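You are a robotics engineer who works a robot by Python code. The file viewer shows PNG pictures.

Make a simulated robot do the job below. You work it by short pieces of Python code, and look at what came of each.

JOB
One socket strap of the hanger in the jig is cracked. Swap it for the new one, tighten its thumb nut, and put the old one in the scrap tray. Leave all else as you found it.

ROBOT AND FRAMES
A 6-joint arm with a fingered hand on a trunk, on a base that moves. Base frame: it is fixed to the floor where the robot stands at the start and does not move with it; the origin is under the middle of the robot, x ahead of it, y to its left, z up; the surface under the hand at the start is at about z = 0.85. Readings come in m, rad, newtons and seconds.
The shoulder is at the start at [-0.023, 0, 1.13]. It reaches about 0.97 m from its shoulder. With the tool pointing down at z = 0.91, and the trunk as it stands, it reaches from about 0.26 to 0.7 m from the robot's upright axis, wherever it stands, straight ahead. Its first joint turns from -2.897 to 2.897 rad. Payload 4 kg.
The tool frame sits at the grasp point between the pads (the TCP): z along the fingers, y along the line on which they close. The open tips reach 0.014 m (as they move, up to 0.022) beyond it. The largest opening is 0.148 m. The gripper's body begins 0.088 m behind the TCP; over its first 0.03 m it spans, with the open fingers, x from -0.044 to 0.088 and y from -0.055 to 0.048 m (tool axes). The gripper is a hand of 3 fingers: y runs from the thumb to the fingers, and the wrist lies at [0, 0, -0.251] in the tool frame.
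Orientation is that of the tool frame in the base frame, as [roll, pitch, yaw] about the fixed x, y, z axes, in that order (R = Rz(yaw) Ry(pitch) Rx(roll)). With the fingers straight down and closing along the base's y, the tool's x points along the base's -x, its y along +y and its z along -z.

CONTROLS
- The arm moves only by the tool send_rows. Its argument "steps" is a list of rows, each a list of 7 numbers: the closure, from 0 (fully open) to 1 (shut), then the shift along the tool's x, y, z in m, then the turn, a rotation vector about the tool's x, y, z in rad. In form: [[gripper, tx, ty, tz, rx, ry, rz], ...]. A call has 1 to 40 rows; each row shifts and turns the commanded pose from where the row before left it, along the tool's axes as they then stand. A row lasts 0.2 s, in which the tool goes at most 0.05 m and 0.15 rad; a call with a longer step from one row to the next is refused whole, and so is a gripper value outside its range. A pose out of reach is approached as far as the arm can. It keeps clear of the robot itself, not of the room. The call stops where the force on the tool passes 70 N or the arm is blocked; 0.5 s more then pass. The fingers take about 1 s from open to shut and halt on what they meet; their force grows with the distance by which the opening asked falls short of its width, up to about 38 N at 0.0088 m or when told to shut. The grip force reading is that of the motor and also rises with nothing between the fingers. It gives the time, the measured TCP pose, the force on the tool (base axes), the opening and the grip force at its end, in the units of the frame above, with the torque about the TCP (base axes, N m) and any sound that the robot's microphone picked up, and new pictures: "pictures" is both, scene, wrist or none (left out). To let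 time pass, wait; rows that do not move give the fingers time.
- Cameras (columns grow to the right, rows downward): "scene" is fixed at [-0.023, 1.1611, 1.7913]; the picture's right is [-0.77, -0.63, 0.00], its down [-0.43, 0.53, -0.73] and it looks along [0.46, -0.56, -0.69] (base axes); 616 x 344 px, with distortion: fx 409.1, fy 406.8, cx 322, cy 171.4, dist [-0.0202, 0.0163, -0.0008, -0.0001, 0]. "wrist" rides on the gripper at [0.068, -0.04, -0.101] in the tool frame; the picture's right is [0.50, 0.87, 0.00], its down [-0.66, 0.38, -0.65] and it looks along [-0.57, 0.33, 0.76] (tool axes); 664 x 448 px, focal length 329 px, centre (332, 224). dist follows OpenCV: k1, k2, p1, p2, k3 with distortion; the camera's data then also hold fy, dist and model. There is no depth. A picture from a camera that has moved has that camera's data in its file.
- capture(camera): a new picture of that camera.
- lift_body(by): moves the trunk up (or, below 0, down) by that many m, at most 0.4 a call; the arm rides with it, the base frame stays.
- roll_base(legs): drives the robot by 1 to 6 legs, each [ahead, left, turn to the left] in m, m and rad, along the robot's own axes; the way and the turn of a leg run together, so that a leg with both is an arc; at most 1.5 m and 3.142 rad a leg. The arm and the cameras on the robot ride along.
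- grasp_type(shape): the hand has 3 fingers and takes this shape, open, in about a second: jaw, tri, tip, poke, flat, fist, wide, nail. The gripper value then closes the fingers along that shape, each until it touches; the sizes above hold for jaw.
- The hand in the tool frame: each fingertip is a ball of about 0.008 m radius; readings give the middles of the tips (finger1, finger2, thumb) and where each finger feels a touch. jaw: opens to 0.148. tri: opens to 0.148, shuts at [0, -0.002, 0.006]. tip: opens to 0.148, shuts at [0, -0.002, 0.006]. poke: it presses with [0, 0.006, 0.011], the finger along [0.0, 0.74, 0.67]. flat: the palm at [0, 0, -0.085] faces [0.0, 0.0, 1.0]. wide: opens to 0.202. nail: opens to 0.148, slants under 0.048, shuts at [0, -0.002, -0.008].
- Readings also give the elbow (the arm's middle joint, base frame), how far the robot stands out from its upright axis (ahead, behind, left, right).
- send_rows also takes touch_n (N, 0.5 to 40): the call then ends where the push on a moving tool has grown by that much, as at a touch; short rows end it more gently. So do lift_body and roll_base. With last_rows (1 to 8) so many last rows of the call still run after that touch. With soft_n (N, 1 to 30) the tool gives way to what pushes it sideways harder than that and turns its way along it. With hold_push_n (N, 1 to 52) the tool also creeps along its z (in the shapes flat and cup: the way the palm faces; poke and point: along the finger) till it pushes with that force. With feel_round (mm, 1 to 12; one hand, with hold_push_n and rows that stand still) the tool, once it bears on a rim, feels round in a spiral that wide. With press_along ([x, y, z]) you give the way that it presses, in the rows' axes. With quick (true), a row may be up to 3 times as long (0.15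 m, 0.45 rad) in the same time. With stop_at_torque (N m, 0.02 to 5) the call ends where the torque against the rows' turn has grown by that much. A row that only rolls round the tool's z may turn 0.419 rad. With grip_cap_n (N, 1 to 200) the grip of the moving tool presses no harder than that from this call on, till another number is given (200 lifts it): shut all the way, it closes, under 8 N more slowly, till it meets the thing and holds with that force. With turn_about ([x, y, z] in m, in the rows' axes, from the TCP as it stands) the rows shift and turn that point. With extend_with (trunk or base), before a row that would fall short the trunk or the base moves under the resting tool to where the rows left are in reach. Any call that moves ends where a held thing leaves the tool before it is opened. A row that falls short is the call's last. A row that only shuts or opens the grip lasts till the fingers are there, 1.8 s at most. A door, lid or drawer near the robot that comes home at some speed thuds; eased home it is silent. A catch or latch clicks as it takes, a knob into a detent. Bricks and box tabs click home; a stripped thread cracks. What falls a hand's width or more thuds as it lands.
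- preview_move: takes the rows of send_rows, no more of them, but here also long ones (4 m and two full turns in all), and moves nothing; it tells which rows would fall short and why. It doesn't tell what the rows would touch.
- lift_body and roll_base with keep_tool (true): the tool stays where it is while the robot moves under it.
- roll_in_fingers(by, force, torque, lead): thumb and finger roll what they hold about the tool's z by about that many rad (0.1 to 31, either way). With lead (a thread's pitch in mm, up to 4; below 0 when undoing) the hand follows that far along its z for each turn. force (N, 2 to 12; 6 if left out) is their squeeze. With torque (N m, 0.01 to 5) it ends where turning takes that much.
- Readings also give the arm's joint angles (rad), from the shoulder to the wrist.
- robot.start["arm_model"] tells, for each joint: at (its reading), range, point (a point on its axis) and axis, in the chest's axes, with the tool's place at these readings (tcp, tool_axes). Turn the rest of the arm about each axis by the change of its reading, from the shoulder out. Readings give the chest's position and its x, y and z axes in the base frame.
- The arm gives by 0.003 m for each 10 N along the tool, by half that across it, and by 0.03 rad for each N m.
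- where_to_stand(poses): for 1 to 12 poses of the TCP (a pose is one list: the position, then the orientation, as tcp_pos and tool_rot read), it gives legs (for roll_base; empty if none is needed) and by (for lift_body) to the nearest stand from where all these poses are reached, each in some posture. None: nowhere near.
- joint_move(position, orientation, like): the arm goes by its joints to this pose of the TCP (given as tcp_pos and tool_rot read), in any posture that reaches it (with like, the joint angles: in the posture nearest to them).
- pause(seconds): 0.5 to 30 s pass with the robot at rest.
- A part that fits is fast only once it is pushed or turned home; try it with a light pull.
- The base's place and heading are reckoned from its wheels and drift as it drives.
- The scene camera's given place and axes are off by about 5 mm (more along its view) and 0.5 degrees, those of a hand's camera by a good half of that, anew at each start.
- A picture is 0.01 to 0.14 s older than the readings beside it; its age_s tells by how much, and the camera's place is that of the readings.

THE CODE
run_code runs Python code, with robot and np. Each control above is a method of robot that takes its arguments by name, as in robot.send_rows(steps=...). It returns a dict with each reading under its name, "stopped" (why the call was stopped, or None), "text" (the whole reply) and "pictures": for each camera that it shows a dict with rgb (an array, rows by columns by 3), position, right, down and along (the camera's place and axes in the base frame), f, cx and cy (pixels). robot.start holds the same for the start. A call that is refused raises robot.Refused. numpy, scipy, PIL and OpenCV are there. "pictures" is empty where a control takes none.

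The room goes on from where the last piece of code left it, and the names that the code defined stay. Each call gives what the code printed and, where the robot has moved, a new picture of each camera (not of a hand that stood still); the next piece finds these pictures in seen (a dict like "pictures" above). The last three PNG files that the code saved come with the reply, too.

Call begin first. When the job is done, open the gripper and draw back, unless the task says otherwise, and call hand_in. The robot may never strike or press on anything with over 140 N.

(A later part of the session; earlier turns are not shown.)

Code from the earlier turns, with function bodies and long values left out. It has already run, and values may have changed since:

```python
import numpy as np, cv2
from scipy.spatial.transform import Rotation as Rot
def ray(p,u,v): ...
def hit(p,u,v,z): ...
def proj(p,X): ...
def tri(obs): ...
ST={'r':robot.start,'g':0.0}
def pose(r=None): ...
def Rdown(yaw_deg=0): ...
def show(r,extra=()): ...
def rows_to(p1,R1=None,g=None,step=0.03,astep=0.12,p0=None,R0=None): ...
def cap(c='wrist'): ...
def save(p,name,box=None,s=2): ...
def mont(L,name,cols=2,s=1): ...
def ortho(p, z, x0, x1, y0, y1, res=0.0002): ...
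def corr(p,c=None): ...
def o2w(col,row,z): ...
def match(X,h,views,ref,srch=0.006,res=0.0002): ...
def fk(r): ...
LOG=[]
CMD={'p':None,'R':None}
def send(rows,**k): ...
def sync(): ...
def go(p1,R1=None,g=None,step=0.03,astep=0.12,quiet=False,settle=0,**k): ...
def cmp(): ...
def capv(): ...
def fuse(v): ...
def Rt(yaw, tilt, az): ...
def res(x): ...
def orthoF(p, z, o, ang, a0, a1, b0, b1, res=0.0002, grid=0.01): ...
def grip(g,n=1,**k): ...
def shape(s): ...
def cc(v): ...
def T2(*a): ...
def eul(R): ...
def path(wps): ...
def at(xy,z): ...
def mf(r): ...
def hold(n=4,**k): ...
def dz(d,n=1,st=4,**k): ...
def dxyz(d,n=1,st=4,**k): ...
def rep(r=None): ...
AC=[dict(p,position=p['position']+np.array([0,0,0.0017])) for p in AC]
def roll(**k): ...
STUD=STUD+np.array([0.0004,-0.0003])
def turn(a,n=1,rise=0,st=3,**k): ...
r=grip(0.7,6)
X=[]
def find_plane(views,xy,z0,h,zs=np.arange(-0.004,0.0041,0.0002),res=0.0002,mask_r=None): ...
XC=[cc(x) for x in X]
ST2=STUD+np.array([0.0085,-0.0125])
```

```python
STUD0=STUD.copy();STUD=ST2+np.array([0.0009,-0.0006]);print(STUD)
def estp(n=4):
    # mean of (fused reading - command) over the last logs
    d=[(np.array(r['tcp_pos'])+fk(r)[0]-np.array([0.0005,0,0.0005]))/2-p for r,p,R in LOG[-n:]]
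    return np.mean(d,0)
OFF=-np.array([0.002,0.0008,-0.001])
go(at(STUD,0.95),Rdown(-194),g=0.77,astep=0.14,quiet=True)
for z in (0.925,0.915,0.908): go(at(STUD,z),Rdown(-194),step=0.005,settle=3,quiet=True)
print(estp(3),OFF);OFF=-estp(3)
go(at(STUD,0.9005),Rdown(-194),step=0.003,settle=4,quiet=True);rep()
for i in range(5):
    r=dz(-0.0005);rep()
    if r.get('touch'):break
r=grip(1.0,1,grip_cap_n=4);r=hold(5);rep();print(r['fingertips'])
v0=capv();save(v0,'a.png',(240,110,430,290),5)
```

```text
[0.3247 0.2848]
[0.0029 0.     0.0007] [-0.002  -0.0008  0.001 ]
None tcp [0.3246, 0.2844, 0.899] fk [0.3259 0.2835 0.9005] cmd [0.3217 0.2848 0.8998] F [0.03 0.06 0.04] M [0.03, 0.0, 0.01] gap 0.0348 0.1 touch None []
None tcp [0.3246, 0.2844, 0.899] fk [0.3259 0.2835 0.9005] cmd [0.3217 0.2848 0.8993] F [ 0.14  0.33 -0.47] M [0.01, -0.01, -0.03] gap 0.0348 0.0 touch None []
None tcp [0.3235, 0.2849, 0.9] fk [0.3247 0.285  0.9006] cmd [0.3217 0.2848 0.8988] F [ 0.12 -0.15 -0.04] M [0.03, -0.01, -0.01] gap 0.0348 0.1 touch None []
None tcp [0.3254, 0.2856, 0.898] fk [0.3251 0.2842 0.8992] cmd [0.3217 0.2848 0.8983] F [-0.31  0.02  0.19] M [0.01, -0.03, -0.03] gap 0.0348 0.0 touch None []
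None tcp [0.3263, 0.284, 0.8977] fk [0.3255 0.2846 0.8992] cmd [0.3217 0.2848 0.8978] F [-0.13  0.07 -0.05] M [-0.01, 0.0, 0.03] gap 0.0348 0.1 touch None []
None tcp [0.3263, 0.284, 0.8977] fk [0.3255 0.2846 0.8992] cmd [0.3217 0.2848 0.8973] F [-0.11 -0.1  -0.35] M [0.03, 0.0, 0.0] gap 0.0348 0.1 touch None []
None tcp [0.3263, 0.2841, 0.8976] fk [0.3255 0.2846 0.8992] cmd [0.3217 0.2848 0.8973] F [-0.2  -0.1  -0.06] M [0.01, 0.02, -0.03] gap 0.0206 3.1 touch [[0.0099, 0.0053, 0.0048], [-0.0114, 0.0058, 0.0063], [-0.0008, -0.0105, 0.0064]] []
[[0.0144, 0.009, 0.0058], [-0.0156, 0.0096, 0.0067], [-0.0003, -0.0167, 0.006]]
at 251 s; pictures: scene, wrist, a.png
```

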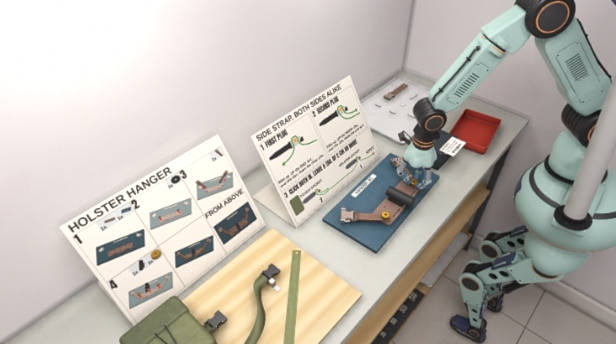

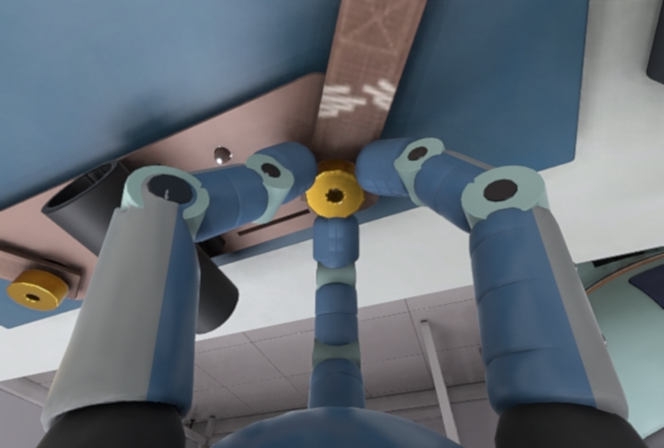

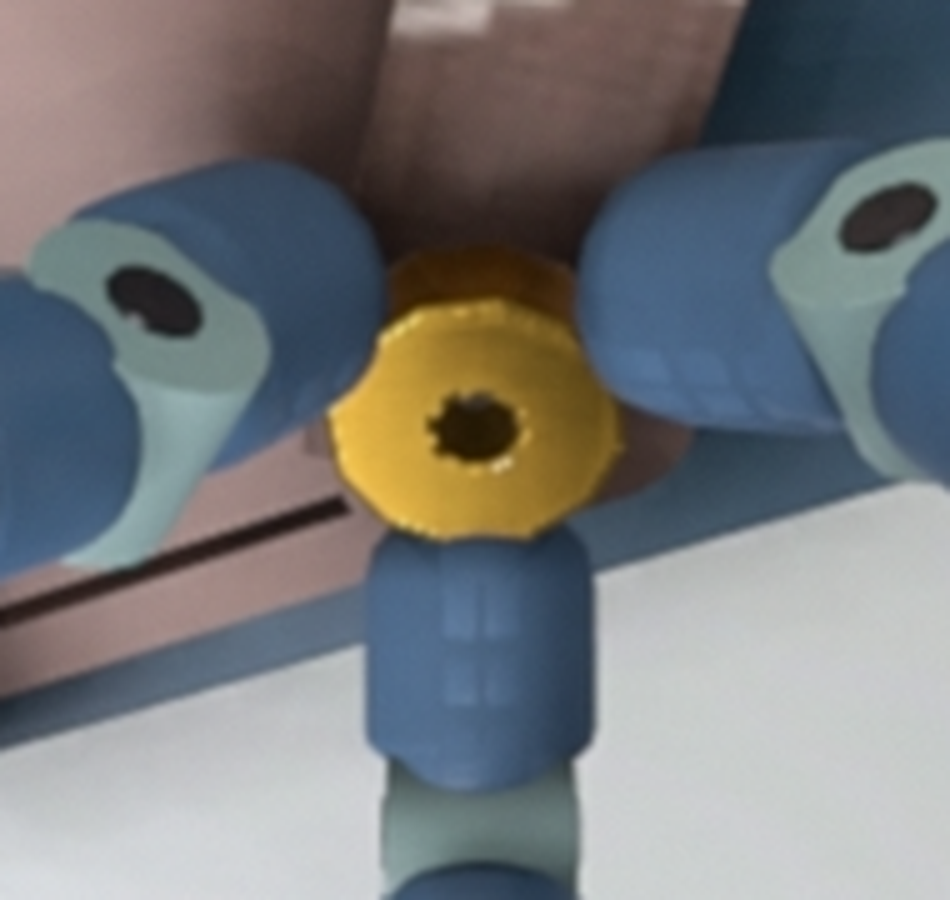

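```python
print(ST['r']['text'])
r=grip(0.77,4);rep()
```

```text
time: 250.8
tcp_pos: [0.3263, 0.2841, 0.8976]
tool_rot: [-3.141, -0.01, -0.881]
wrist_force: [0.7, 0.1, -0.2]
mean force: [-0.2, -0.1, -0.06]
moment: [0.01, 0.02, -0.03]
finger_gap: 0.0206
grasp_force: 3.1
shape: tip
fingertips: [[0.0144, 0.009, 0.0058], [-0.0156, 0.0096, 0.0067], [-0.0003, -0.0167, 0.006]]
touch: [[0.0099, 0.0053, 0.0048], [-0.0114, 0.0058, 0.0063], [-0.0008, -0.0105, 0.0064]]
joint angles: [-0.698, 0.478, 0.0, 2.014, -0.176, 0.555, -2.988]
elbow: [0.1759, 0.1287, 1.424]
joints allow a turn about the tool's z of: [5.934, 0.0]
trunk travel left (down, up): [-0.28, 0.037]
robot x, y, heading: [0.0009, 0.0014, 0.001]
stands out: [0.428, 0.274, 0.347, 0.26]
chest position: [-0.053, -0.0001, 1.1349]
chest axes: [[0.9919, 0.0, -0.1272], [0.0, 1.0, 0.0], [0.1272, 0.0, 0.9919]]
None tcp [0.3263, 0.284, 0.8977] fk [0.3255 0.2846 0.8992] cmd [0.3217 0.2848 0.8973] F [ 0.1  -0.03 -0.1 ] M [0.04, -0.01, -0.01] gap 0.0345 0.0 touch None []
at 252 s; pictures: scene, wrist
```

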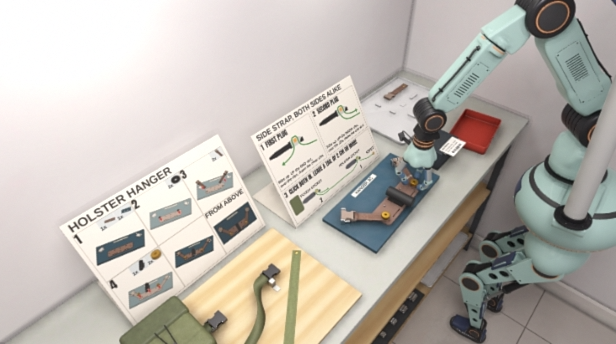

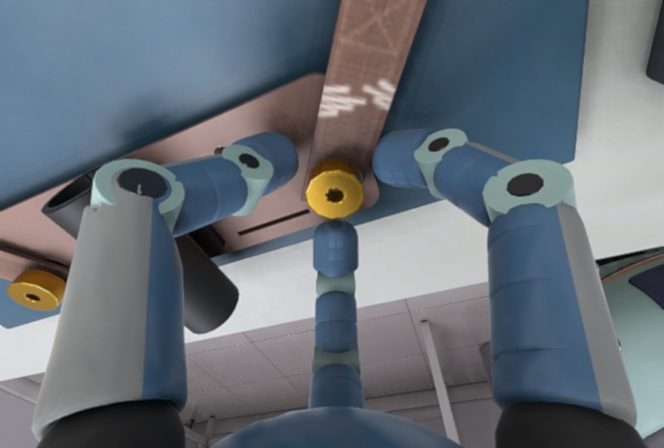

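```python
sync()
dz(0.015,n=3);rep();print(ST['r']['tool_rot'])
r=turn(1.0,5);print(r['tool_rot'],r['joint angles']);sync()
def yawnow(r=None):
    r=r or ST['r'];q=r['joint angles'];guess=np.degrees(-q[6]-q[0]-1.45)
    y=np.degrees(r['tool_rot'][2])+180
    return y+360*np.round((guess-y)/360)
print(yawnow())
def cmdyaw():
    y=np.degrees(Rot.from_matrix(CMD['R']).as_euler('xyz')[2])+180
    return y+360*np.round((yawnow()-y)/360)
def spin(yaw,step=0.35,st=2,rise=0,**k):
    a=-np.radians(yaw-cmdyaw());n=int(max(1,np.ceil(abs(a)/step)))
    r=turn(a,n,rise=rise,st=st,**k)
    if r['stopped']:print(r['stopped']);sync()
    return r
def goy(p,yaw,g=None,**k):
    if g is not None and g!=ST['g']: grip(g,1)
    if abs(yaw-cmdyaw())>100: spin(yaw,st=0)
    return go(p,Rdown(yaw),**k)
OFF=np.zeros(3)
goy(at(STUD,0.918),-194,settle=3,quiet=True);cmp();print(yawnow(),ST['r']['joint angles'])
```

```text
None tcp [0.3253, 0.2837, 0.9138] fk [0.3255 0.284  0.9138] cmd [0.3262 0.2841 0.9127] F [-0.37 -0.08  0.14] M [0.02, 0.01, -0.03] gap 0.0345 0.0 touch None []
[-3.139, -0.01, -0.881]
[-3.131, -0.006, -1.882] [-0.7, 0.45, 0.0, 2.007, -0.169, 0.592, -1.993]
72.16934295637907
meas-cmd [-1.2684 -1.5777 -0.4   ] [ 0.0905 -2.084  -0.6533]  fk-cmd [-2.0786 -0.612   0.0735] [-1.0185 -2.096   0.4566]
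-194.03746598070518 [-0.7, 0.435, 0.0, 2.016, -0.15, 0.597, 2.635]
at 260 s; pictures: scene, wrist
```

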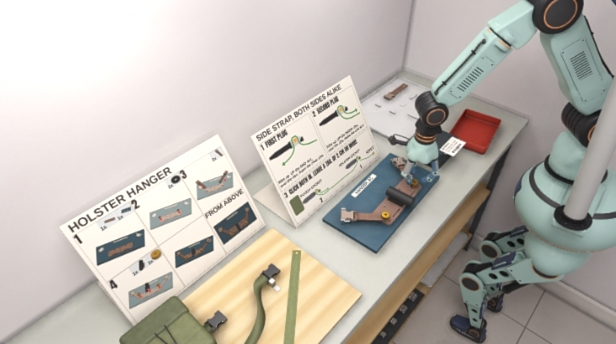

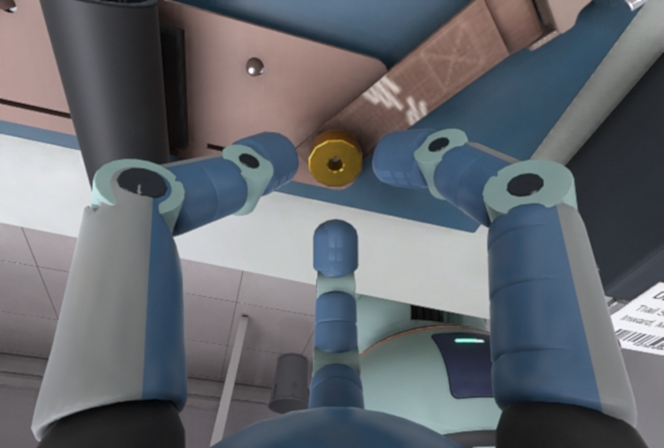

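```python
OFF=np.array([0.0017,0.001,0.0])
go(at(STUD,0.9),Rdown(-194),step=0.003,settle=4,quiet=True);rep()
for i in range(5):
    r=dz(-0.0005);rep()
    if r.get('touch'):break
dz(0.0003)
r=grip(1.0,1,grip_cap_n=4);r=hold(5);rep();print(r['fingertips'])
r=hold(4,grip_cap_n=15);rep();vs=[capv()]
for i in range(7):
    r=turn(-0.07,2);rep();vs.append(capv())
    if r['stopped'] or np.linalg.norm(mf(r))>6 or r['finger_gap']<0.015:
        grip(0.77,3);break
mont([orthoF(cc(x),0.8953,STUD,0,-0.02,0.02,-0.02,0.02,0.0001,0.005) for x in vs],'a.png',4,1)
```

```text
None tcp [0.3263, 0.2856, 0.9005] fk [0.3254 0.2853 0.9011] cmd [0.3264 0.2858 0.9   ] F [-0.09 -0.07 -0.37] M [0.04, 0.0, 0.04] gap 0.0345 0.1 touch None []
None tcp [0.3257, 0.2855, 0.9001] fk [0.3259 0.2856 0.9002] cmd [0.3264 0.2858 0.8995] F [-0.07 -0.43  0.05] M [0.0, 0.01, -0.01] gap 0.0345 0.1 touch None []
None tcp [0.3257, 0.2855, 0.9001] fk [0.3259 0.2856 0.9002] cmd [0.3264 0.2858 0.899 ] F [0.03 0.04 0.03] M [0.02, 0.02, 0.04] gap 0.0345 0.1 touch None []
None tcp [0.3257, 0.2855, 0.9001] fk [0.3259 0.2856 0.9002] cmd [0.3264 0.2858 0.8985] F [ 0.1  -0.37 -0.14] M [0.0, 0.0, 0.02] gap 0.0345 0.0 touch None []
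None tcp [0.3255, 0.2863, 0.8996] fk [0.3252 0.2858 0.8993] cmd [0.3264 0.2858 0.898 ] F [-0.37  0.03 -0.02] M [-0.03, 0.03, -0.01] gap 0.0345 0.0 touch None []
None tcp [0.3251, 0.287, 0.8974] fk [0.325  0.2857 0.8984] cmd [0.3264 0.2858 0.8975] F [ 0.14  0.1  -0.03] M [-0.05, 0.01, 0.01] gap 0.0345 0.0 touch None []
None tcp [0.3248, 0.287, 0.8976] fk [0.3249 0.2857 0.8985] cmd [0.3264 0.2858 0.8978] F [-0.94 -0.05  0.49] M [-0.01, 0.0, 0.01] gap 0.0187 3.5 touch [[0.0108, 0.0067, 0.0057], [-0.0107, 0.0072, 0.0081], [0.0005, -0.0105, 0.006]] []
[[0.0157, 0.0092, 0.006], [-0.016, 0.0094, 0.0058], [-0.0004, -0.0159, 0.0061]]
None tcp [0.3248, 0.287, 0.897] fk [0.3254 0.286  0.8983] cmd [0.3264 0.2858 0.8978] F [-1.34 -0.1  -0.09] M [-0.01, 0.0, -0.04] gap 0.0197 14.5 touch [[0.0118, 0.0067, 0.0049], [-0.0103, 0.007, 0.0046], [0.0016, -0.0103, 0.005]] []
None tcp [0.3251, 0.2869, 0.8983] fk [0.3247 0.2855 0.8976] cmd [0.3264 0.2858 0.8978] F [-0.86 -0.18 -0.1 ] M [-0.05, 0.0, -0.1] gap 0.0197 15.2 touch [[0.0112, 0.0053, 0.0052], [-0.0115, 0.0066, 0.0051], [-0.0002, -0.0097, 0.0053]] []
None tcp [0.3249, 0.2864, 0.8983] fk [0.3244 0.2854 0.8976] cmd [0.3264 0.2858 0.8978] F [0.11 1.7  0.08] M [0.02, 0.01, -0.13] gap 0.0198 14.8 touch [[0.0112, 0.0067, 0.0043], [-0.011, 0.0055, 0.0057], [-0.0002, -0.0102, 0.0051]] []
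None tcp [0.3247, 0.2866, 0.8983] fk [0.3242 0.2854 0.898 ] cmd [0.3264 0.2858 0.8978] F [-2.3  -0.52  0.13] M [0.0, 0.01, -0.14] gap 0.0198 14.7 touch [[0.0109, 0.0054, 0.0056], [-0.0116, 0.0073, 0.0064], [0.0005, -0.0105, 0.0047]] []
None tcp [0.3247, 0.2865, 0.8985] fk [0.3239 0.2853 0.898 ] cmd [0.3264 0.2858 0.8978] F [-0.5  -0.34  0.08] M [-0.04, 0.02, -0.16] gap 0.0195 14.9 touch [[0.0107, 0.0059, 0.0053], [-0.0106, 0.006, 0.0061], [-0.0002, -0.0098, 0.0047]] []
None tcp [0.3256, 0.286, 0.898] fk [0.3247 0.2861 0.8988] cmd [0.3264 0.2858 0.8978] F [-2.03 -0.82 -0.35] M [-0.03, 0.05, -0.07] gap 0.0195 14.8 touch [[0.0107, 0.0044, 0.0051], [-0.0099, 0.0073, 0.0053], [0.0012, -0.0107, 0.0051]] []
None tcp [0.3257, 0.2845, 0.8984] fk [0.3249 0.2848 0.8985] cmd [0.3264 0.2858 0.8978] F [-2.22  1.66 -0.01] M [0.02, 0.04, -0.11] gap 0.0191 15.6 touch [[0.0106, 0.0047, 0.0046], [-0.0109, 0.0059, 0.0064], [0.0001, -0.0112, 0.006]] []
None tcp [0.3257, 0.2849, 0.8989] fk [0.3245 0.2857 0.8988] cmd [0.3264 0.2858 0.8978] F [-1.85 -1.1   0.21] M [-0.02, 0.03, -0.1] gap 0.0191 15.2 touch [[0.0111, 0.0044, 0.0048], [-0.011, 0.0057, 0.0063], [0.0002, -0.0107, 0.005]] []
at 280 s; pictures: scene, wrist, a.png
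```

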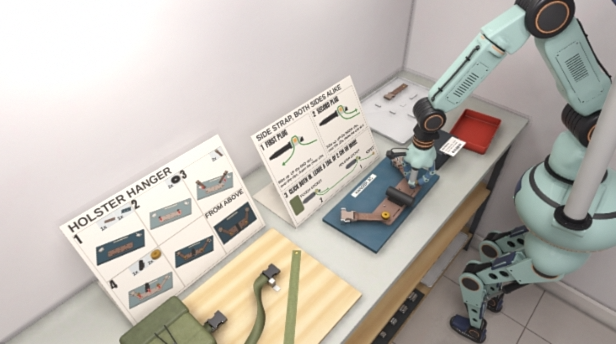

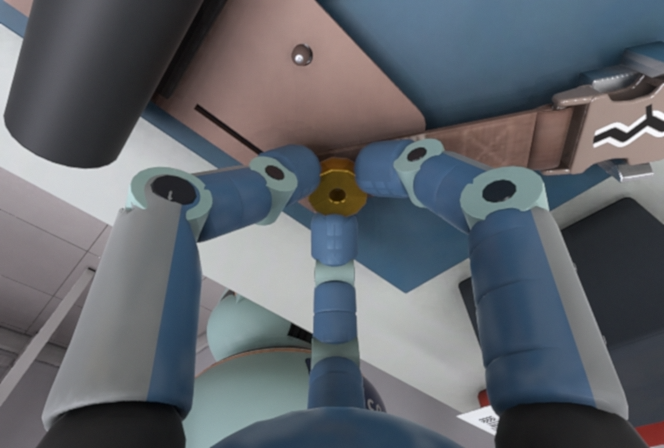

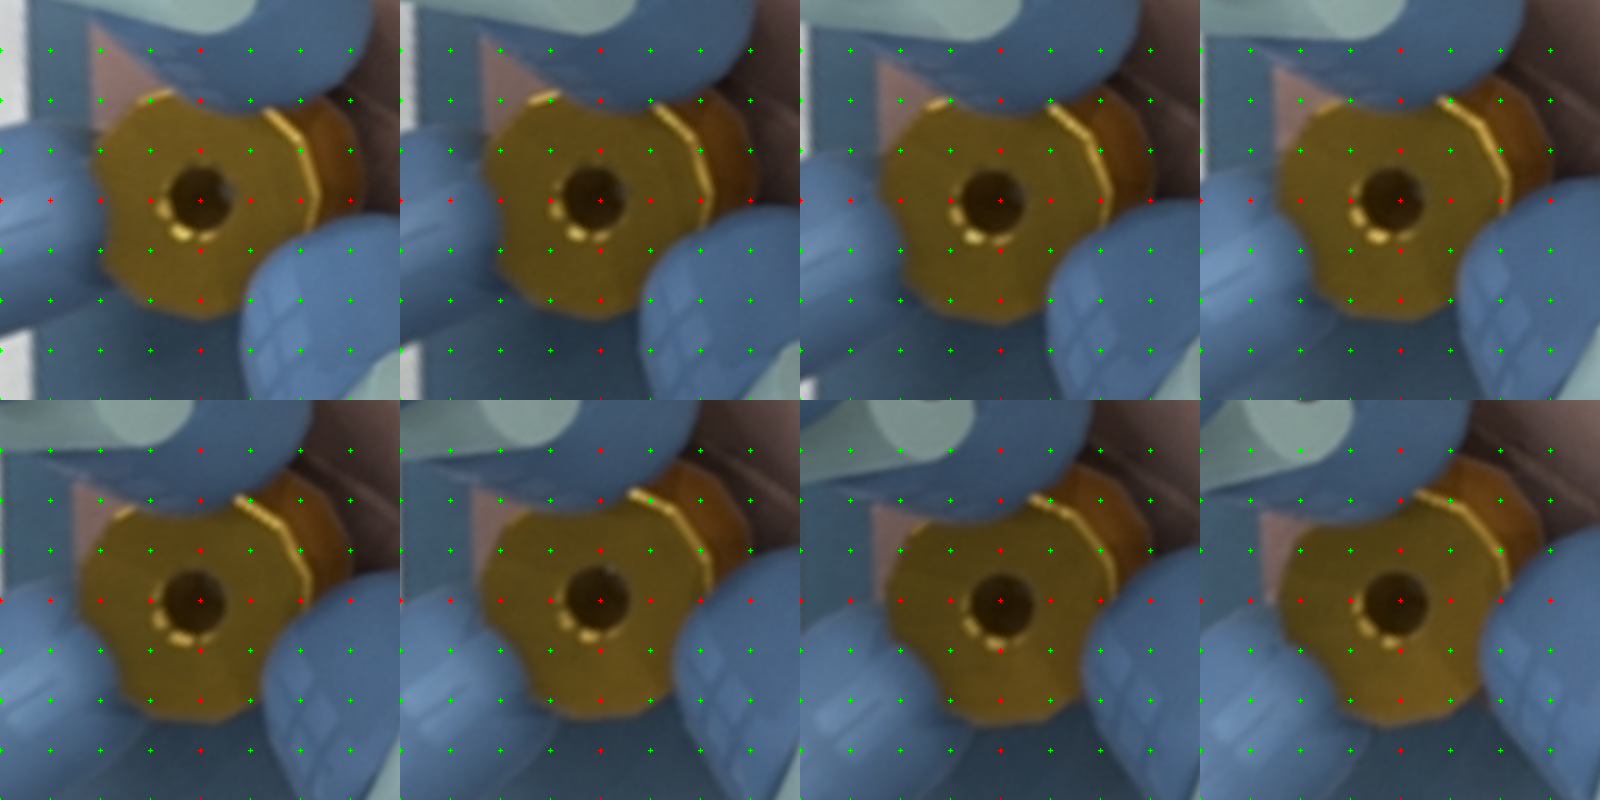

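```python
def guard(r,F=6):
    return bool(r['stopped']) or np.linalg.norm(mf(r))>F or r['finger_gap']<0.015
vs=[]
for i in range(12):
    if yawnow()>95:break
    r=turn(-0.4,4,rise=0.00008,st=2);print(round(yawnow()),r['stopped'],mf(r),r['moment'],r['finger_gap'],r.get('touch'));vs.append(capv())
    if guard(r):
        grip(0.77,3);print('guard');break
mont([orthoF(cc(x),0.8953,STUD,0,-0.02,0.02,-0.02,0.02,0.0001,0.005) for x in vs],'a.png',4,1)
```

```text
-143 None [-3.98 -0.35 -0.2 ] [-0.02, 0.04, -0.07] 0.0193 [[0.0109, 0.0051, 0.0057], [-0.0112, 0.006, 0.0054], [-0.0007, -0.0112, 0.0048]]
-120 None [-3.63 -0.98 -0.05] [-0.02, 0.02, -0.03] 0.0192 [[0.0109, 0.0039, 0.0045], [-0.0104, 0.0064, 0.0056], [0.0013, -0.0111, 0.0057]]
-97 None [-2.37 -1.07 -0.12] [-0.01, 0.04, -0.03] 0.0192 [[0.0108, 0.0046, 0.0051], [-0.0098, 0.0064, 0.0057], [0.0012, -0.0113, 0.0044]]
-74 None [-2.6  -1.87 -0.33] [-0.02, 0.04, -0.01] 0.0191 [[0.0105, 0.0045, 0.005], [-0.0105, 0.0059, 0.0047], [0.0008, -0.011, 0.0048]]
-51 None [-2.47 -2.62  1.6 ] [-0.01, 0.04, -0.04] 0.0191 [[0.0108, 0.0047, 0.0049], [-0.0082, 0.0073, 0.0048], [0.0012, -0.0109, 0.0052]]
-28 None [-1.86 -2.92  0.05] [-0.01, -0.01, -0.01] 0.0191 [[0.0107, 0.0044, 0.006], [-0.0089, 0.0066, 0.0051], [0.001, -0.0113, 0.005]]
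-5 None [ 0.44 -1.24  0.07] [-0.01, 0.03, -0.02] 0.0189 [[0.0111, 0.0063, 0.0053], [-0.0095, 0.0059, 0.0058], [0.0016, -0.0108, 0.0044]]
18 None [0.13 0.18 0.25] [0.0, -0.02, -0.01] 0.0194 [[0.0111, 0.0057, 0.0055], [-0.0093, 0.0071, 0.0061], [0.001, -0.0102, 0.0046]]
41 None [0.05 0.47 0.03] [0.02, -0.01, -0.07] 0.02 [[0.0104, 0.0066, 0.0054], [-0.0086, 0.008, 0.0052], [0.0014, -0.0097, 0.0049]]
63 None [-0.26  0.83 -0.17] [0.02, 0.01, 0.01] 0.0205 [[0.0109, 0.006, 0.0051], [-0.0107, 0.0077, 0.0041], [0.0006, -0.0093, 0.0045]]
86 None [0.09 0.66 2.43] [-0.01, 0.03, -0.01] 0.0197 [[0.0108, 0.0064, 0.0058], [-0.0091, 0.0081, 0.0044], [0.0009, -0.0094, 0.0049]]
109 None [-0.31  0.88  0.8 ] [0.01, -0.01, -0.06] 0.0192 [[0.0106, 0.0062, 0.005], [-0.0098, 0.0077, 0.0059], [0.0009, -0.01, 0.0052]]
at 297 s; pictures: scene, wrist, a.png
```

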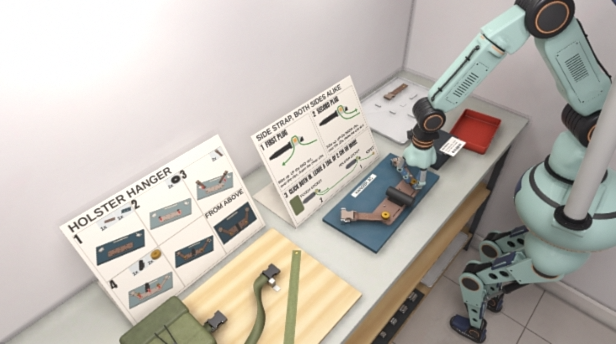

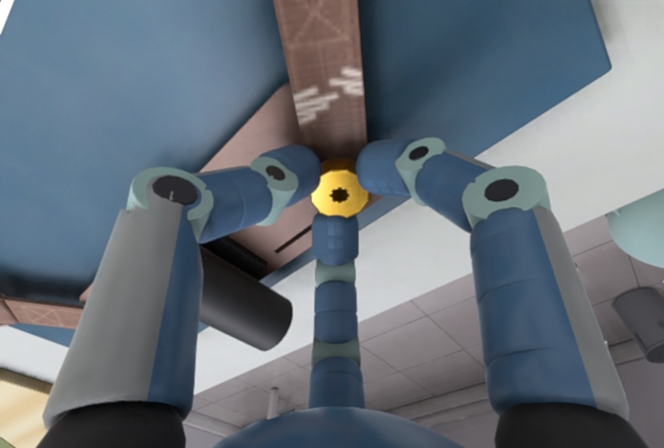

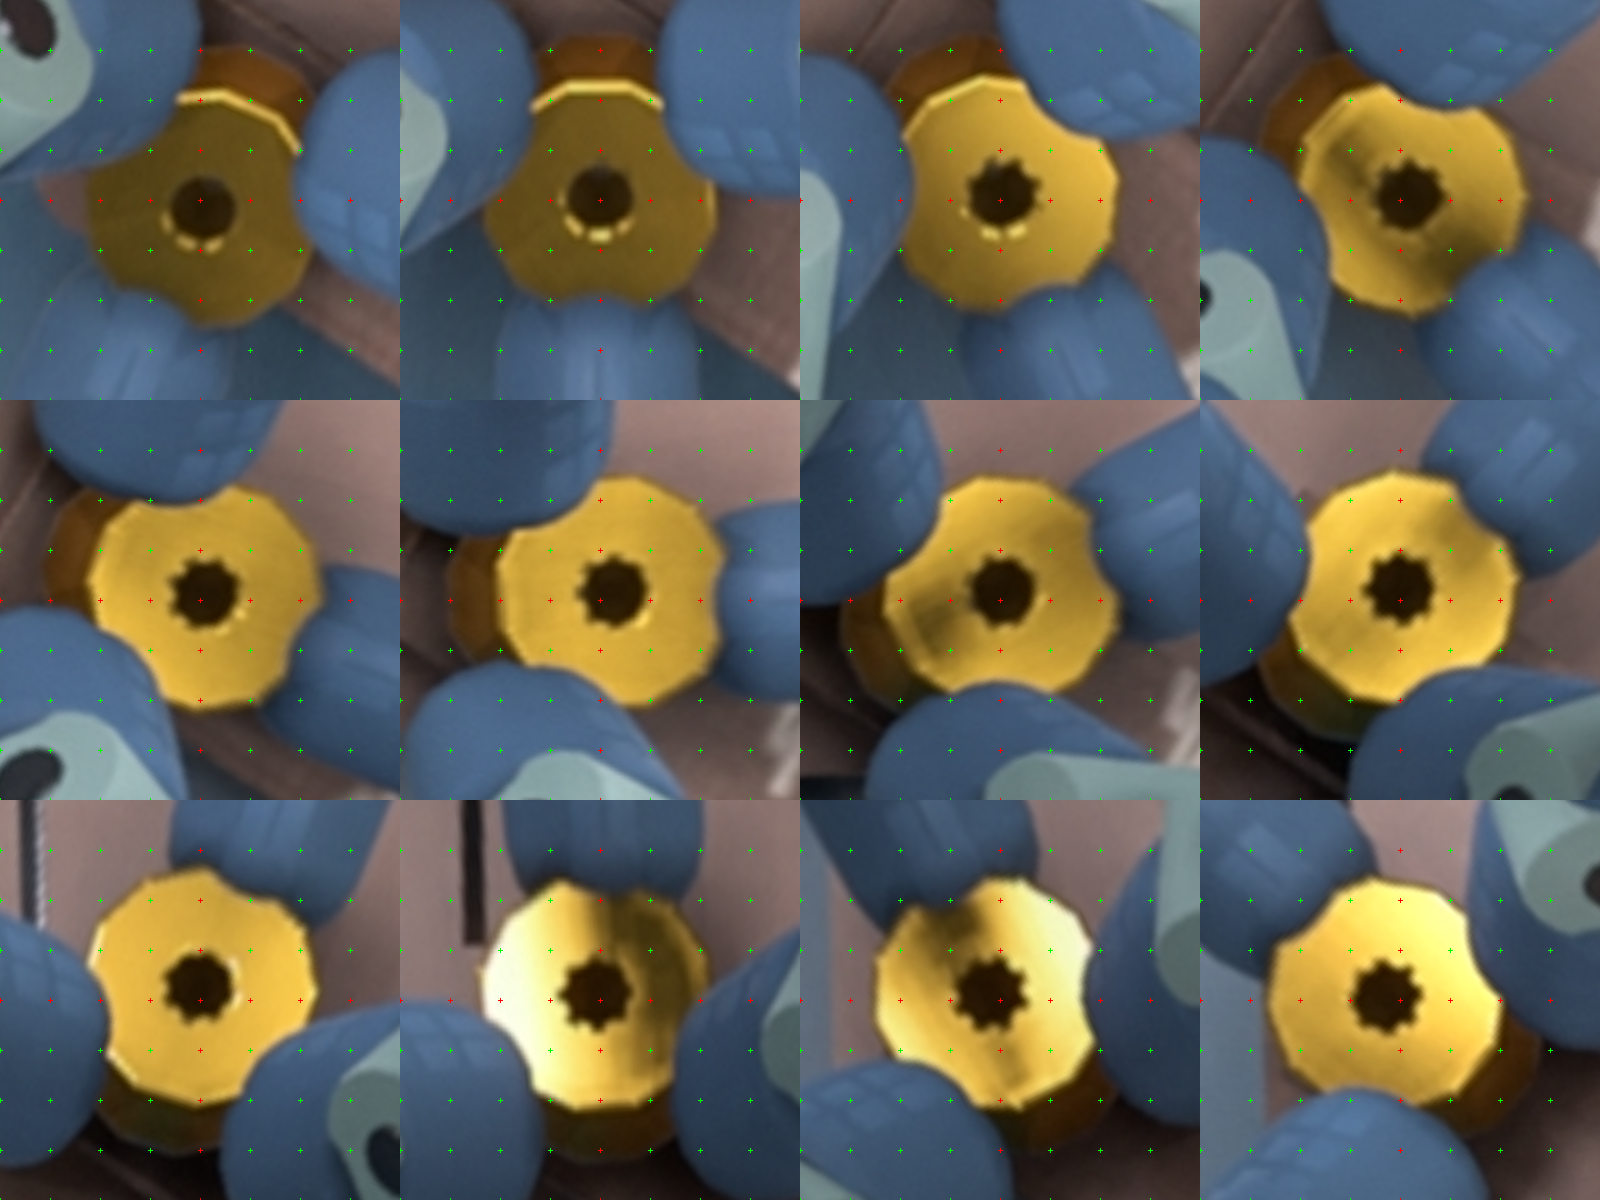

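```python
TOT=[60+303]
def pulltest():
    f0=mf(hold(3))[2];r=dz(0.0012,st=5);f1=mf(r)[2]
    return f0,f1
def stroke_undo(pitch=0.0011,ang=300,gripN=9):
    r=grip(0.8,3)
    y=cmdyaw();spin(y-ang,st=2)
    grip(1.0,1,grip_cap_n=5);r=hold(4,grip_cap_n=gripN)
    if guard(r):print('guard at grip');rep();return False
    n=4;Fs=[]
    for i in range(n):
        a=np.radians(ang/n);r=turn(-a,7,rise=pitch*a/2/np.pi,st=3);Fs.append(mf(r));TOT[0]+=ang/n
        if guard(r):print('guard');rep();return False
    Fs=np.array(Fs);print('F',Fs.round(1).tolist(),'Mz',r['moment'][2],'touch z',[t and t[2] for t in r.get('touch',[])])
    m=Fs.mean(0);dxyz([m[0]*0.0002,m[1]*0.0002,0],st=0)
    return True
dxyz([-0.0003,-0.0001,0],st=2)
print(pulltest());dz(-0.0008)
for k in range(2):
    ok=stroke_undo()
    if not ok:break
    f=pulltest();print('pull',f,'total',TOT,'z',CMD['p'])
    if f[1]>-1.2:print('maybe free');break
    dz(-0.0012,st=1)
v=capv();save(v,'a.png',(240,110,430,290),5)
```

```text
(np.float64(0.33), np.float64(-0.09))
F [[0.4, 0.1, 0.4], [-0.2, 0.1, 0.6], [-1.4, 0.8, 2.6], [0.3, -0.2, 3.3]] Mz -0.05 touch z [0.005, 0.0049, 0.0049]
pull (np.float64(2.9), np.float64(1.13)) total [663.0] z [0.326  0.2857 0.9013]
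maybe free
at 320 s; pictures: scene, wrist, a.png
```

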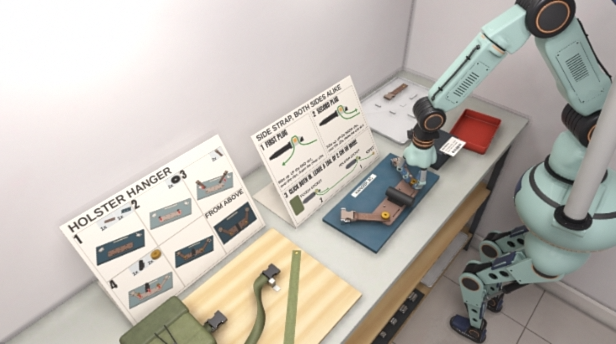

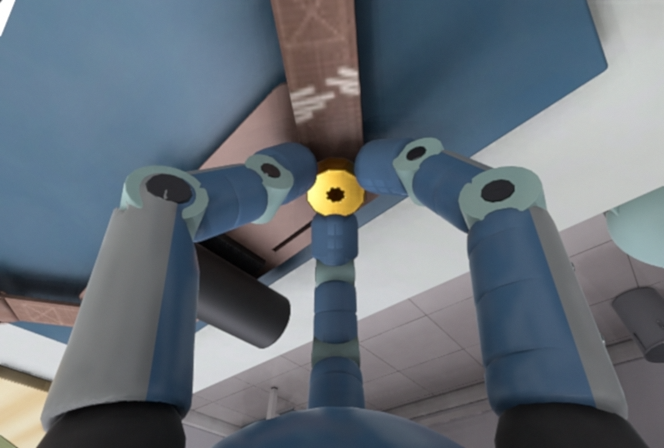

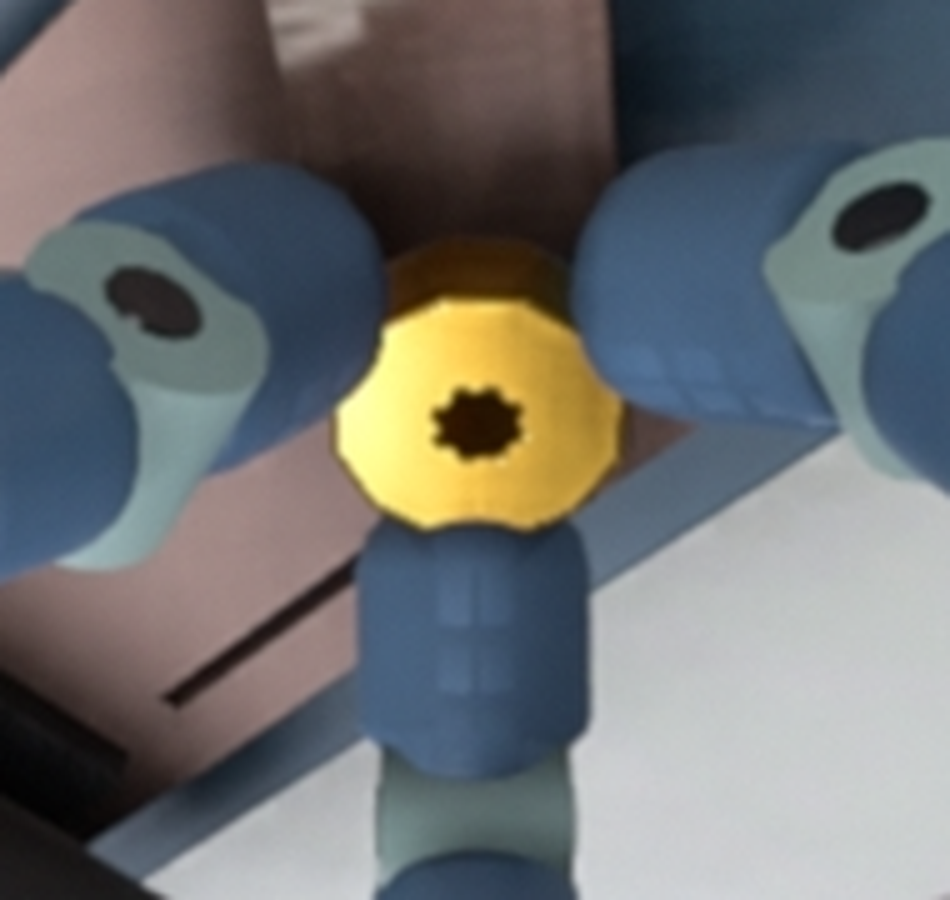

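```python
for i in range(6):
    r=dz(0.0007,st=4);rep()
    if mf(r)[2]<-2:break
```

```text
None tcp [0.3248, 0.2845, 0.9002] fk [0.3249 0.2856 0.9007] cmd [0.326  0.2857 0.902 ] F [-0.54 -0.49  0.41] M [0.01, -0.02, -0.02] gap 0.0197 6.3 touch [[0.01, 0.0065, 0.0066], [-0.0091, 0.005, 0.0061], [-0.0015, -0.0111, 0.0042]] []
None tcp [0.3251, 0.2857, 0.9001] fk [0.3251 0.2858 0.9011] cmd [0.326  0.2857 0.9027] F [-0.89 -0.2  -1.64] M [0.02, 0.01, -0.06] gap 0.0201 6.1 touch [[0.0098, 0.007, 0.006], [-0.0113, 0.0049, 0.006], [-0.002, -0.0116, 0.0044]] []
None tcp [0.3246, 0.2858, 0.9021] fk [0.3252 0.2857 0.902 ] cmd [0.326  0.2857 0.9034] F [-0.62 -0.11 -1.27] M [-0.03, 0.01, -0.01] gap 0.0201 6.6 touch [[0.0093, 0.0068, 0.0064], [-0.0116, 0.0049, 0.0064], [-0.0007, -0.0112, 0.0049]] []
None tcp [0.3244, 0.2856, 0.9019] fk [0.3252 0.2855 0.9029] cmd [0.326  0.2857 0.9041] F [ 0.06  0.07 -1.33] M [-0.03, 0.01, -0.03] gap 0.0201 6.3 touch [[0.0105, 0.0063, 0.0064], [-0.0109, 0.0045, 0.0064], [-0.0006, -0.0112, 0.0047]] []
None tcp [0.3248, 0.2855, 0.9021] fk [0.3253 0.2858 0.9038] cmd [0.326  0.2857 0.9048] F [-0.3  -0.34 -1.58] M [-0.03, 0.03, 0.02] gap 0.0201 6.6 touch [[0.0097, 0.0064, 0.0062], [-0.0111, 0.0044, 0.0062], [-0.0007, -0.0115, 0.0059]] []
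None tcp [0.3247, 0.2853, 0.9034] fk [0.3248 0.2859 0.9043] cmd [0.326  0.2857 0.9055] F [-0.6  -0.03 -1.13] M [-0.03, -0.02, -0.02] gap 0.0199 6.3 touch [[0.0105, 0.0066, 0.0064], [-0.0115, 0.0052, 0.0058], [-0.0009, -0.0112, 0.0052]] []
at 326 s; pictures: scene, wrist
```

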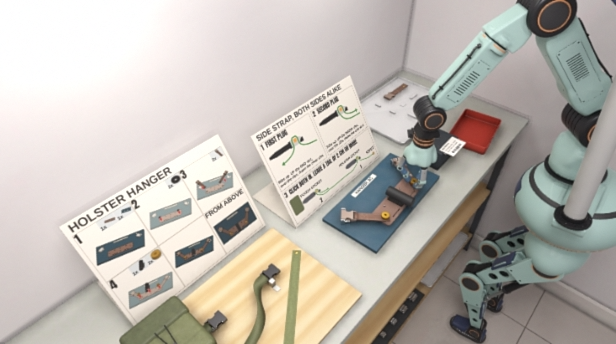

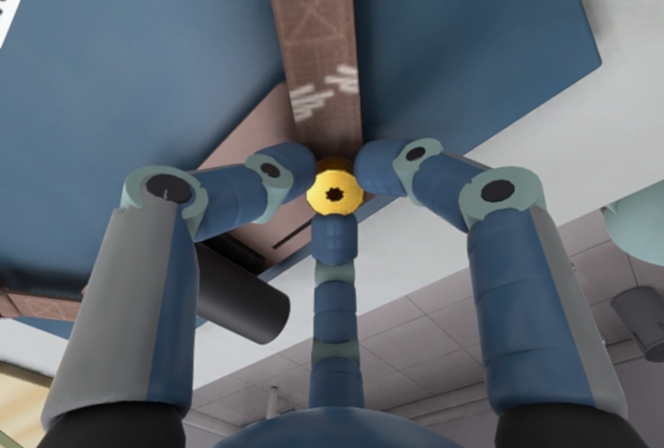

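```python
vs=[capv()]
for i in range(7):
    r=dz(-0.0007,st=4);rep()
    if mf(r)[2]>0.8:break
vs.append(capv())
mont([orthoF(cc(x),0.8772,STUD,0,-0.04,0.08,-0.05,0.09,0.0002) for x in [v]+vs],'a.png',3,1)
```

```text
None tcp [0.3252, 0.2853, 0.9016] fk [0.3248 0.2852 0.9027] cmd [0.326  0.2857 0.9048] F [-0.13 -0.18 -1.12] M [0.0, -0.01, -0.02] gap 0.0199 6.1 touch [[0.01, 0.0063, 0.0059], [-0.011, 0.0057, 0.0066], [-0.0013, -0.0109, 0.0055]] []
None tcp [0.3251, 0.2853, 0.9016] fk [0.3248 0.2852 0.9027] cmd [0.326  0.2857 0.9041] F [-0.08 -0.36 -1.05] M [0.0, -0.02, 0.0] gap 0.0199 6.7 touch [[0.0099, 0.006, 0.0063], [-0.0115, 0.0052, 0.0058], [-0.0004, -0.0104, 0.0046]] []
None tcp [0.3253, 0.2857, 0.9015] fk [0.3248 0.2853 0.9018] cmd [0.326  0.2857 0.9034] F [ 0.04 -0.24 -1.04] M [0.0, 0.0, -0.03] gap 0.0199 6.8 touch [[0.0099, 0.0059, 0.006], [-0.0111, 0.0054, 0.0061], [-0.0008, -0.0109, 0.0049]] []
None tcp [0.3259, 0.2855, 0.9] fk [0.3248 0.2854 0.9011] cmd [0.326  0.2857 0.9027] F [ 0.29 -0.29 -1.13] M [0.01, 0.03, -0.01] gap 0.0195 6.1 touch [[0.0104, 0.0061, 0.0066], [-0.0107, 0.0049, 0.0064], [-0.0011, -0.0109, 0.0048]] []
None tcp [0.3245, 0.2853, 0.899] fk [0.3241 0.285  0.9005] cmd [0.326  0.2857 0.902 ] F [-0.01 -0.1  -0.98] M [-0.01, -0.05, -0.01] gap 0.02 6.6 touch [[0.0102, 0.0077, 0.0061], [-0.0094, 0.0054, 0.0058], [-0.0011, -0.0114, 0.0047]] []
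None tcp [0.3243, 0.2856, 0.8989] fk [0.3248 0.2856 0.9009] cmd [0.326  0.2857 0.9013] F [ 0.21 -0.42  1.08] M [-0.01, 0.03, 0.04] gap 0.0197 6.0 touch [[0.0094, 0.0055, 0.0059], [-0.0109, 0.0052, 0.0065], [-0.0018, -0.0108, 0.0051]] []
at 333 s; pictures: scene, wrist, a.png
```

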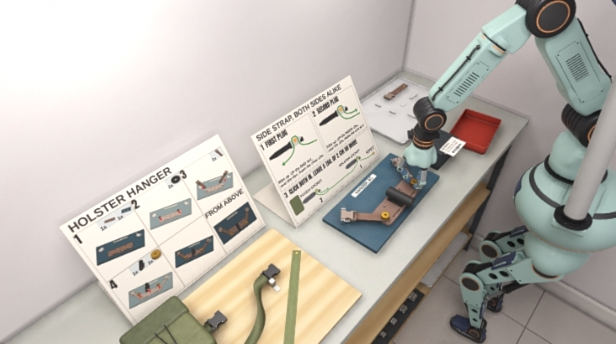

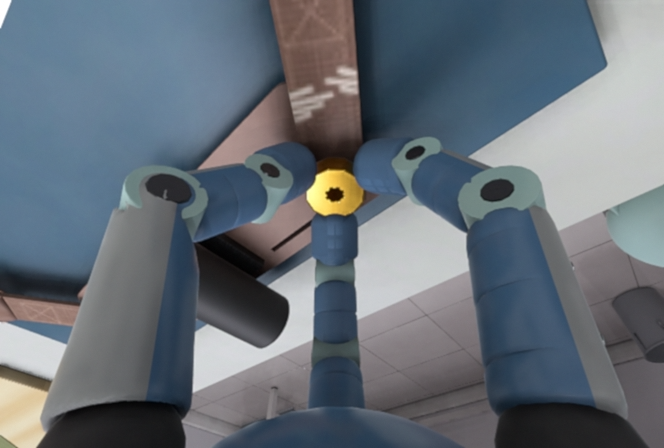

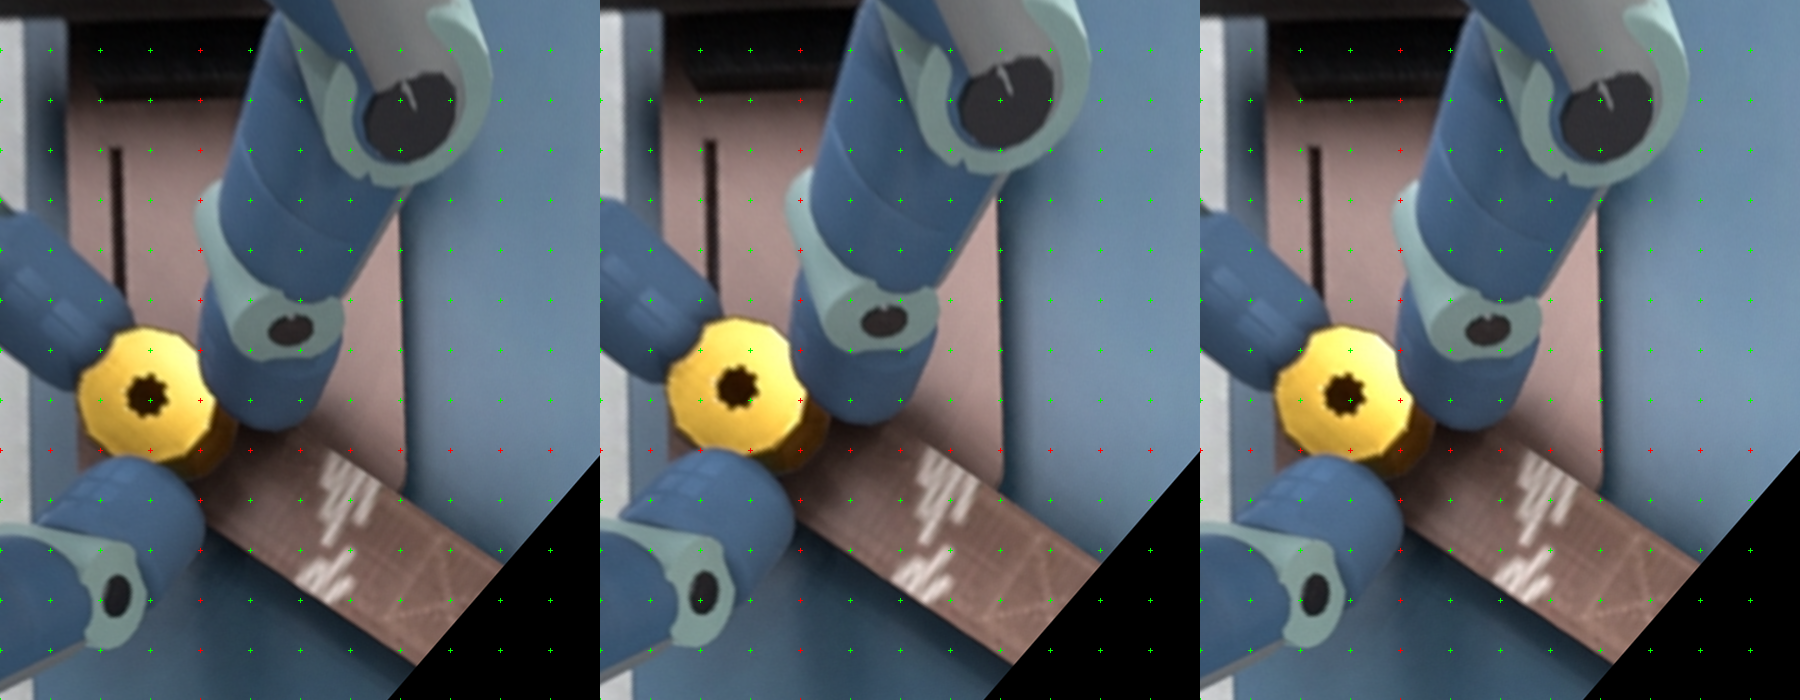

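```python
def stroke_undo(pitch=0.002,ang=300,gripN=10,down=0.0):
    r=grip(0.8,3)
    y=cmdyaw();spin(y-ang,st=2,rise=-down)
    grip(1.0,1,grip_cap_n=5);r=hold(4,grip_cap_n=gripN)
    if guard(r):print('guard at grip');rep();return False
    n=5;Fs=[];z0=CMD['p'][2]
    for i in range(n):
        a=np.radians(ang/n);r=turn(-a,6,rise=pitch*a/2/np.pi,st=4);f=mf(r);Fs.append(f);TOT[0]+=ang/n
        if guard(r):print('guard');rep();return False
        if f[2]>1.2: dz(min(0.0007,(f[2]-0.5)*0.0003),st=0)
        if f[2]<-0.7: dz(-0.0003,st=0)
    Fs=np.array(Fs);print('F',Fs.round(1).tolist(),'Mz',r['moment'][2],'rise',CMD['p'][2]-z0)
    m=Fs.mean(0);dxyz([m[0]*0.0002,m[1]*0.0002,0],st=0)
    return True
def pulltest(d=0.0016):
    f0=mf(hold(6))[2];r=dz(d,2,st=12);f1=mf(r)[2]
    return f0,f1
ok=stroke_undo(down=0.001)
if ok:
    f=pulltest();print('pull',f,'total',TOT,'z',CMD['p'])
    if f[1]<-0.7: dz(-0.0016,2,st=2)
v=capv();save(v,'a.png',(240,110,430,290),5)
```

```text
F [[-1.3, -1.7, -0.1], [-0.4, -0.9, -0.2], [0.4, -0.4, -0.2], [-0.1, 0.2, -1.0], [0.2, 1.2, -0.9]] Mz -0.04 rise 0.0010666666666676594
pull (np.float64(-0.75), np.float64(-1.33)) total [963.0] z [0.326  0.2857 0.9029]
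at 357 s; pictures: scene, wrist, a.png
```

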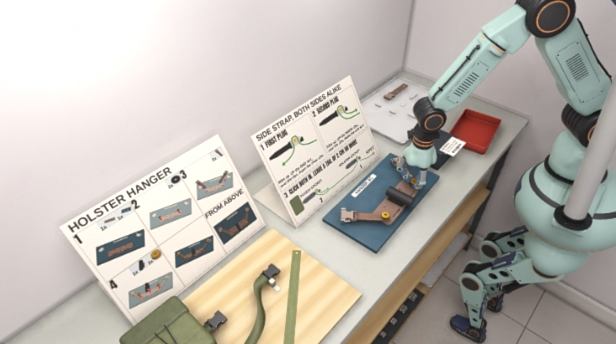

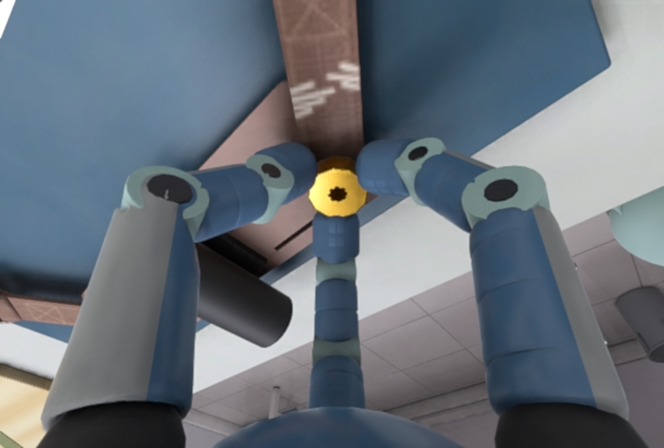

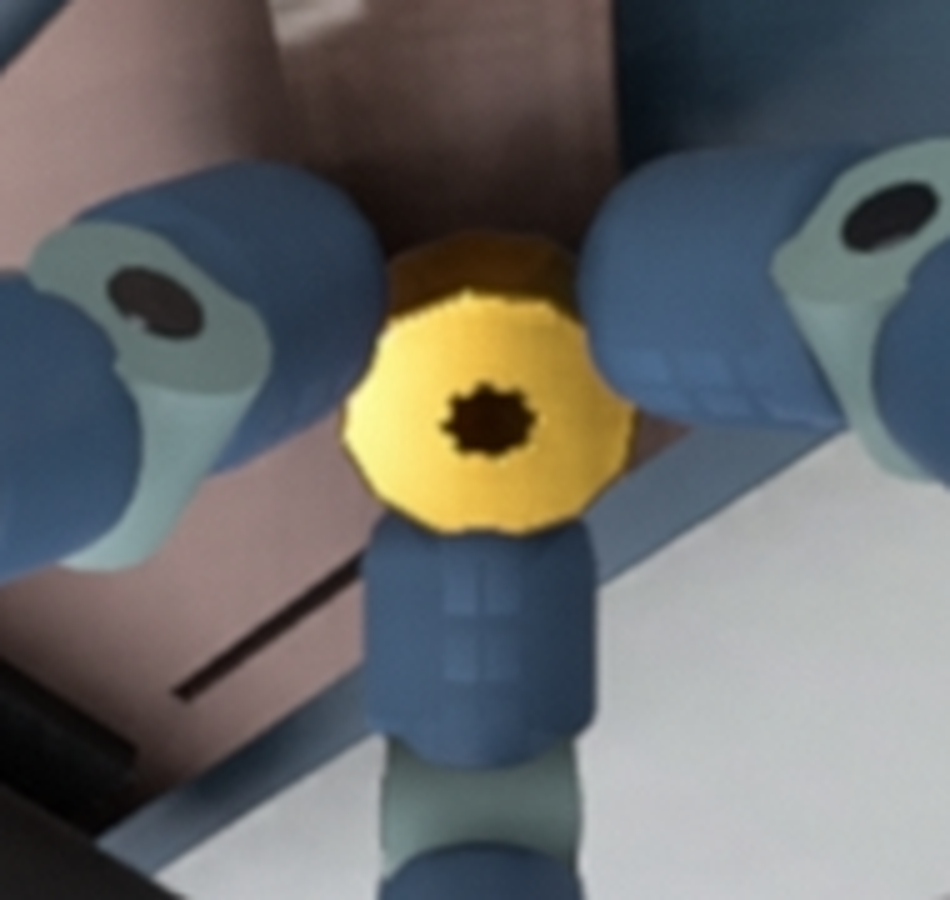

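```python
for k in range(3):
    ok=stroke_undo(pitch=0.001,down=0.0005)
    if not ok:break
    f=pulltest(0.002);print('pull',f,'total',TOT,'z',CMD['p'])
    if f[1]<-0.7: dz(-0.002,2,st=2)
    else: print('maybe free');break
v=capv();save(v,'a.png',(240,110,430,290),5)
```

```text
F [[0.0, -0.2, 0.2], [0.1, 0.2, 0.4], [-1.0, -0.6, 0.2], [-3.7, 0.7, 1.9], [-1.3, -1.3, 0.6]] Mz 0.0 rise 0.001250333333332132
pull (np.float64(0.61), np.float64(-1.48)) total [1263.0] z [0.3257 0.2856 0.9041]
F [[-0.1, -0.6, -0.1], [0.3, -0.4, -0.4], [-1.2, -0.6, 0.1], [0.5, -0.3, 0.3], [0.0, 0.0, 0.4]] Mz 0.01 rise 0.0008333333333321313
pull (np.float64(0.24), np.float64(-1.05)) total [1563.0] z [0.3257 0.2855 0.9044]
F [[0.1, 0.3, -0.1], [0.4, 0.1, 0.0], [0.1, -0.0, 0.3], [-0.7, 0.0, -0.1], [-0.4, -0.5, 0.9]] Mz -0.01 rise 0.0008333333333321313
pull (np.float64(1.1), np.float64(-0.62)) total [1863.0] z [0.3257 0.2855 0.9048]
maybe free
at 427 s; pictures: scene, wrist, a.png
```

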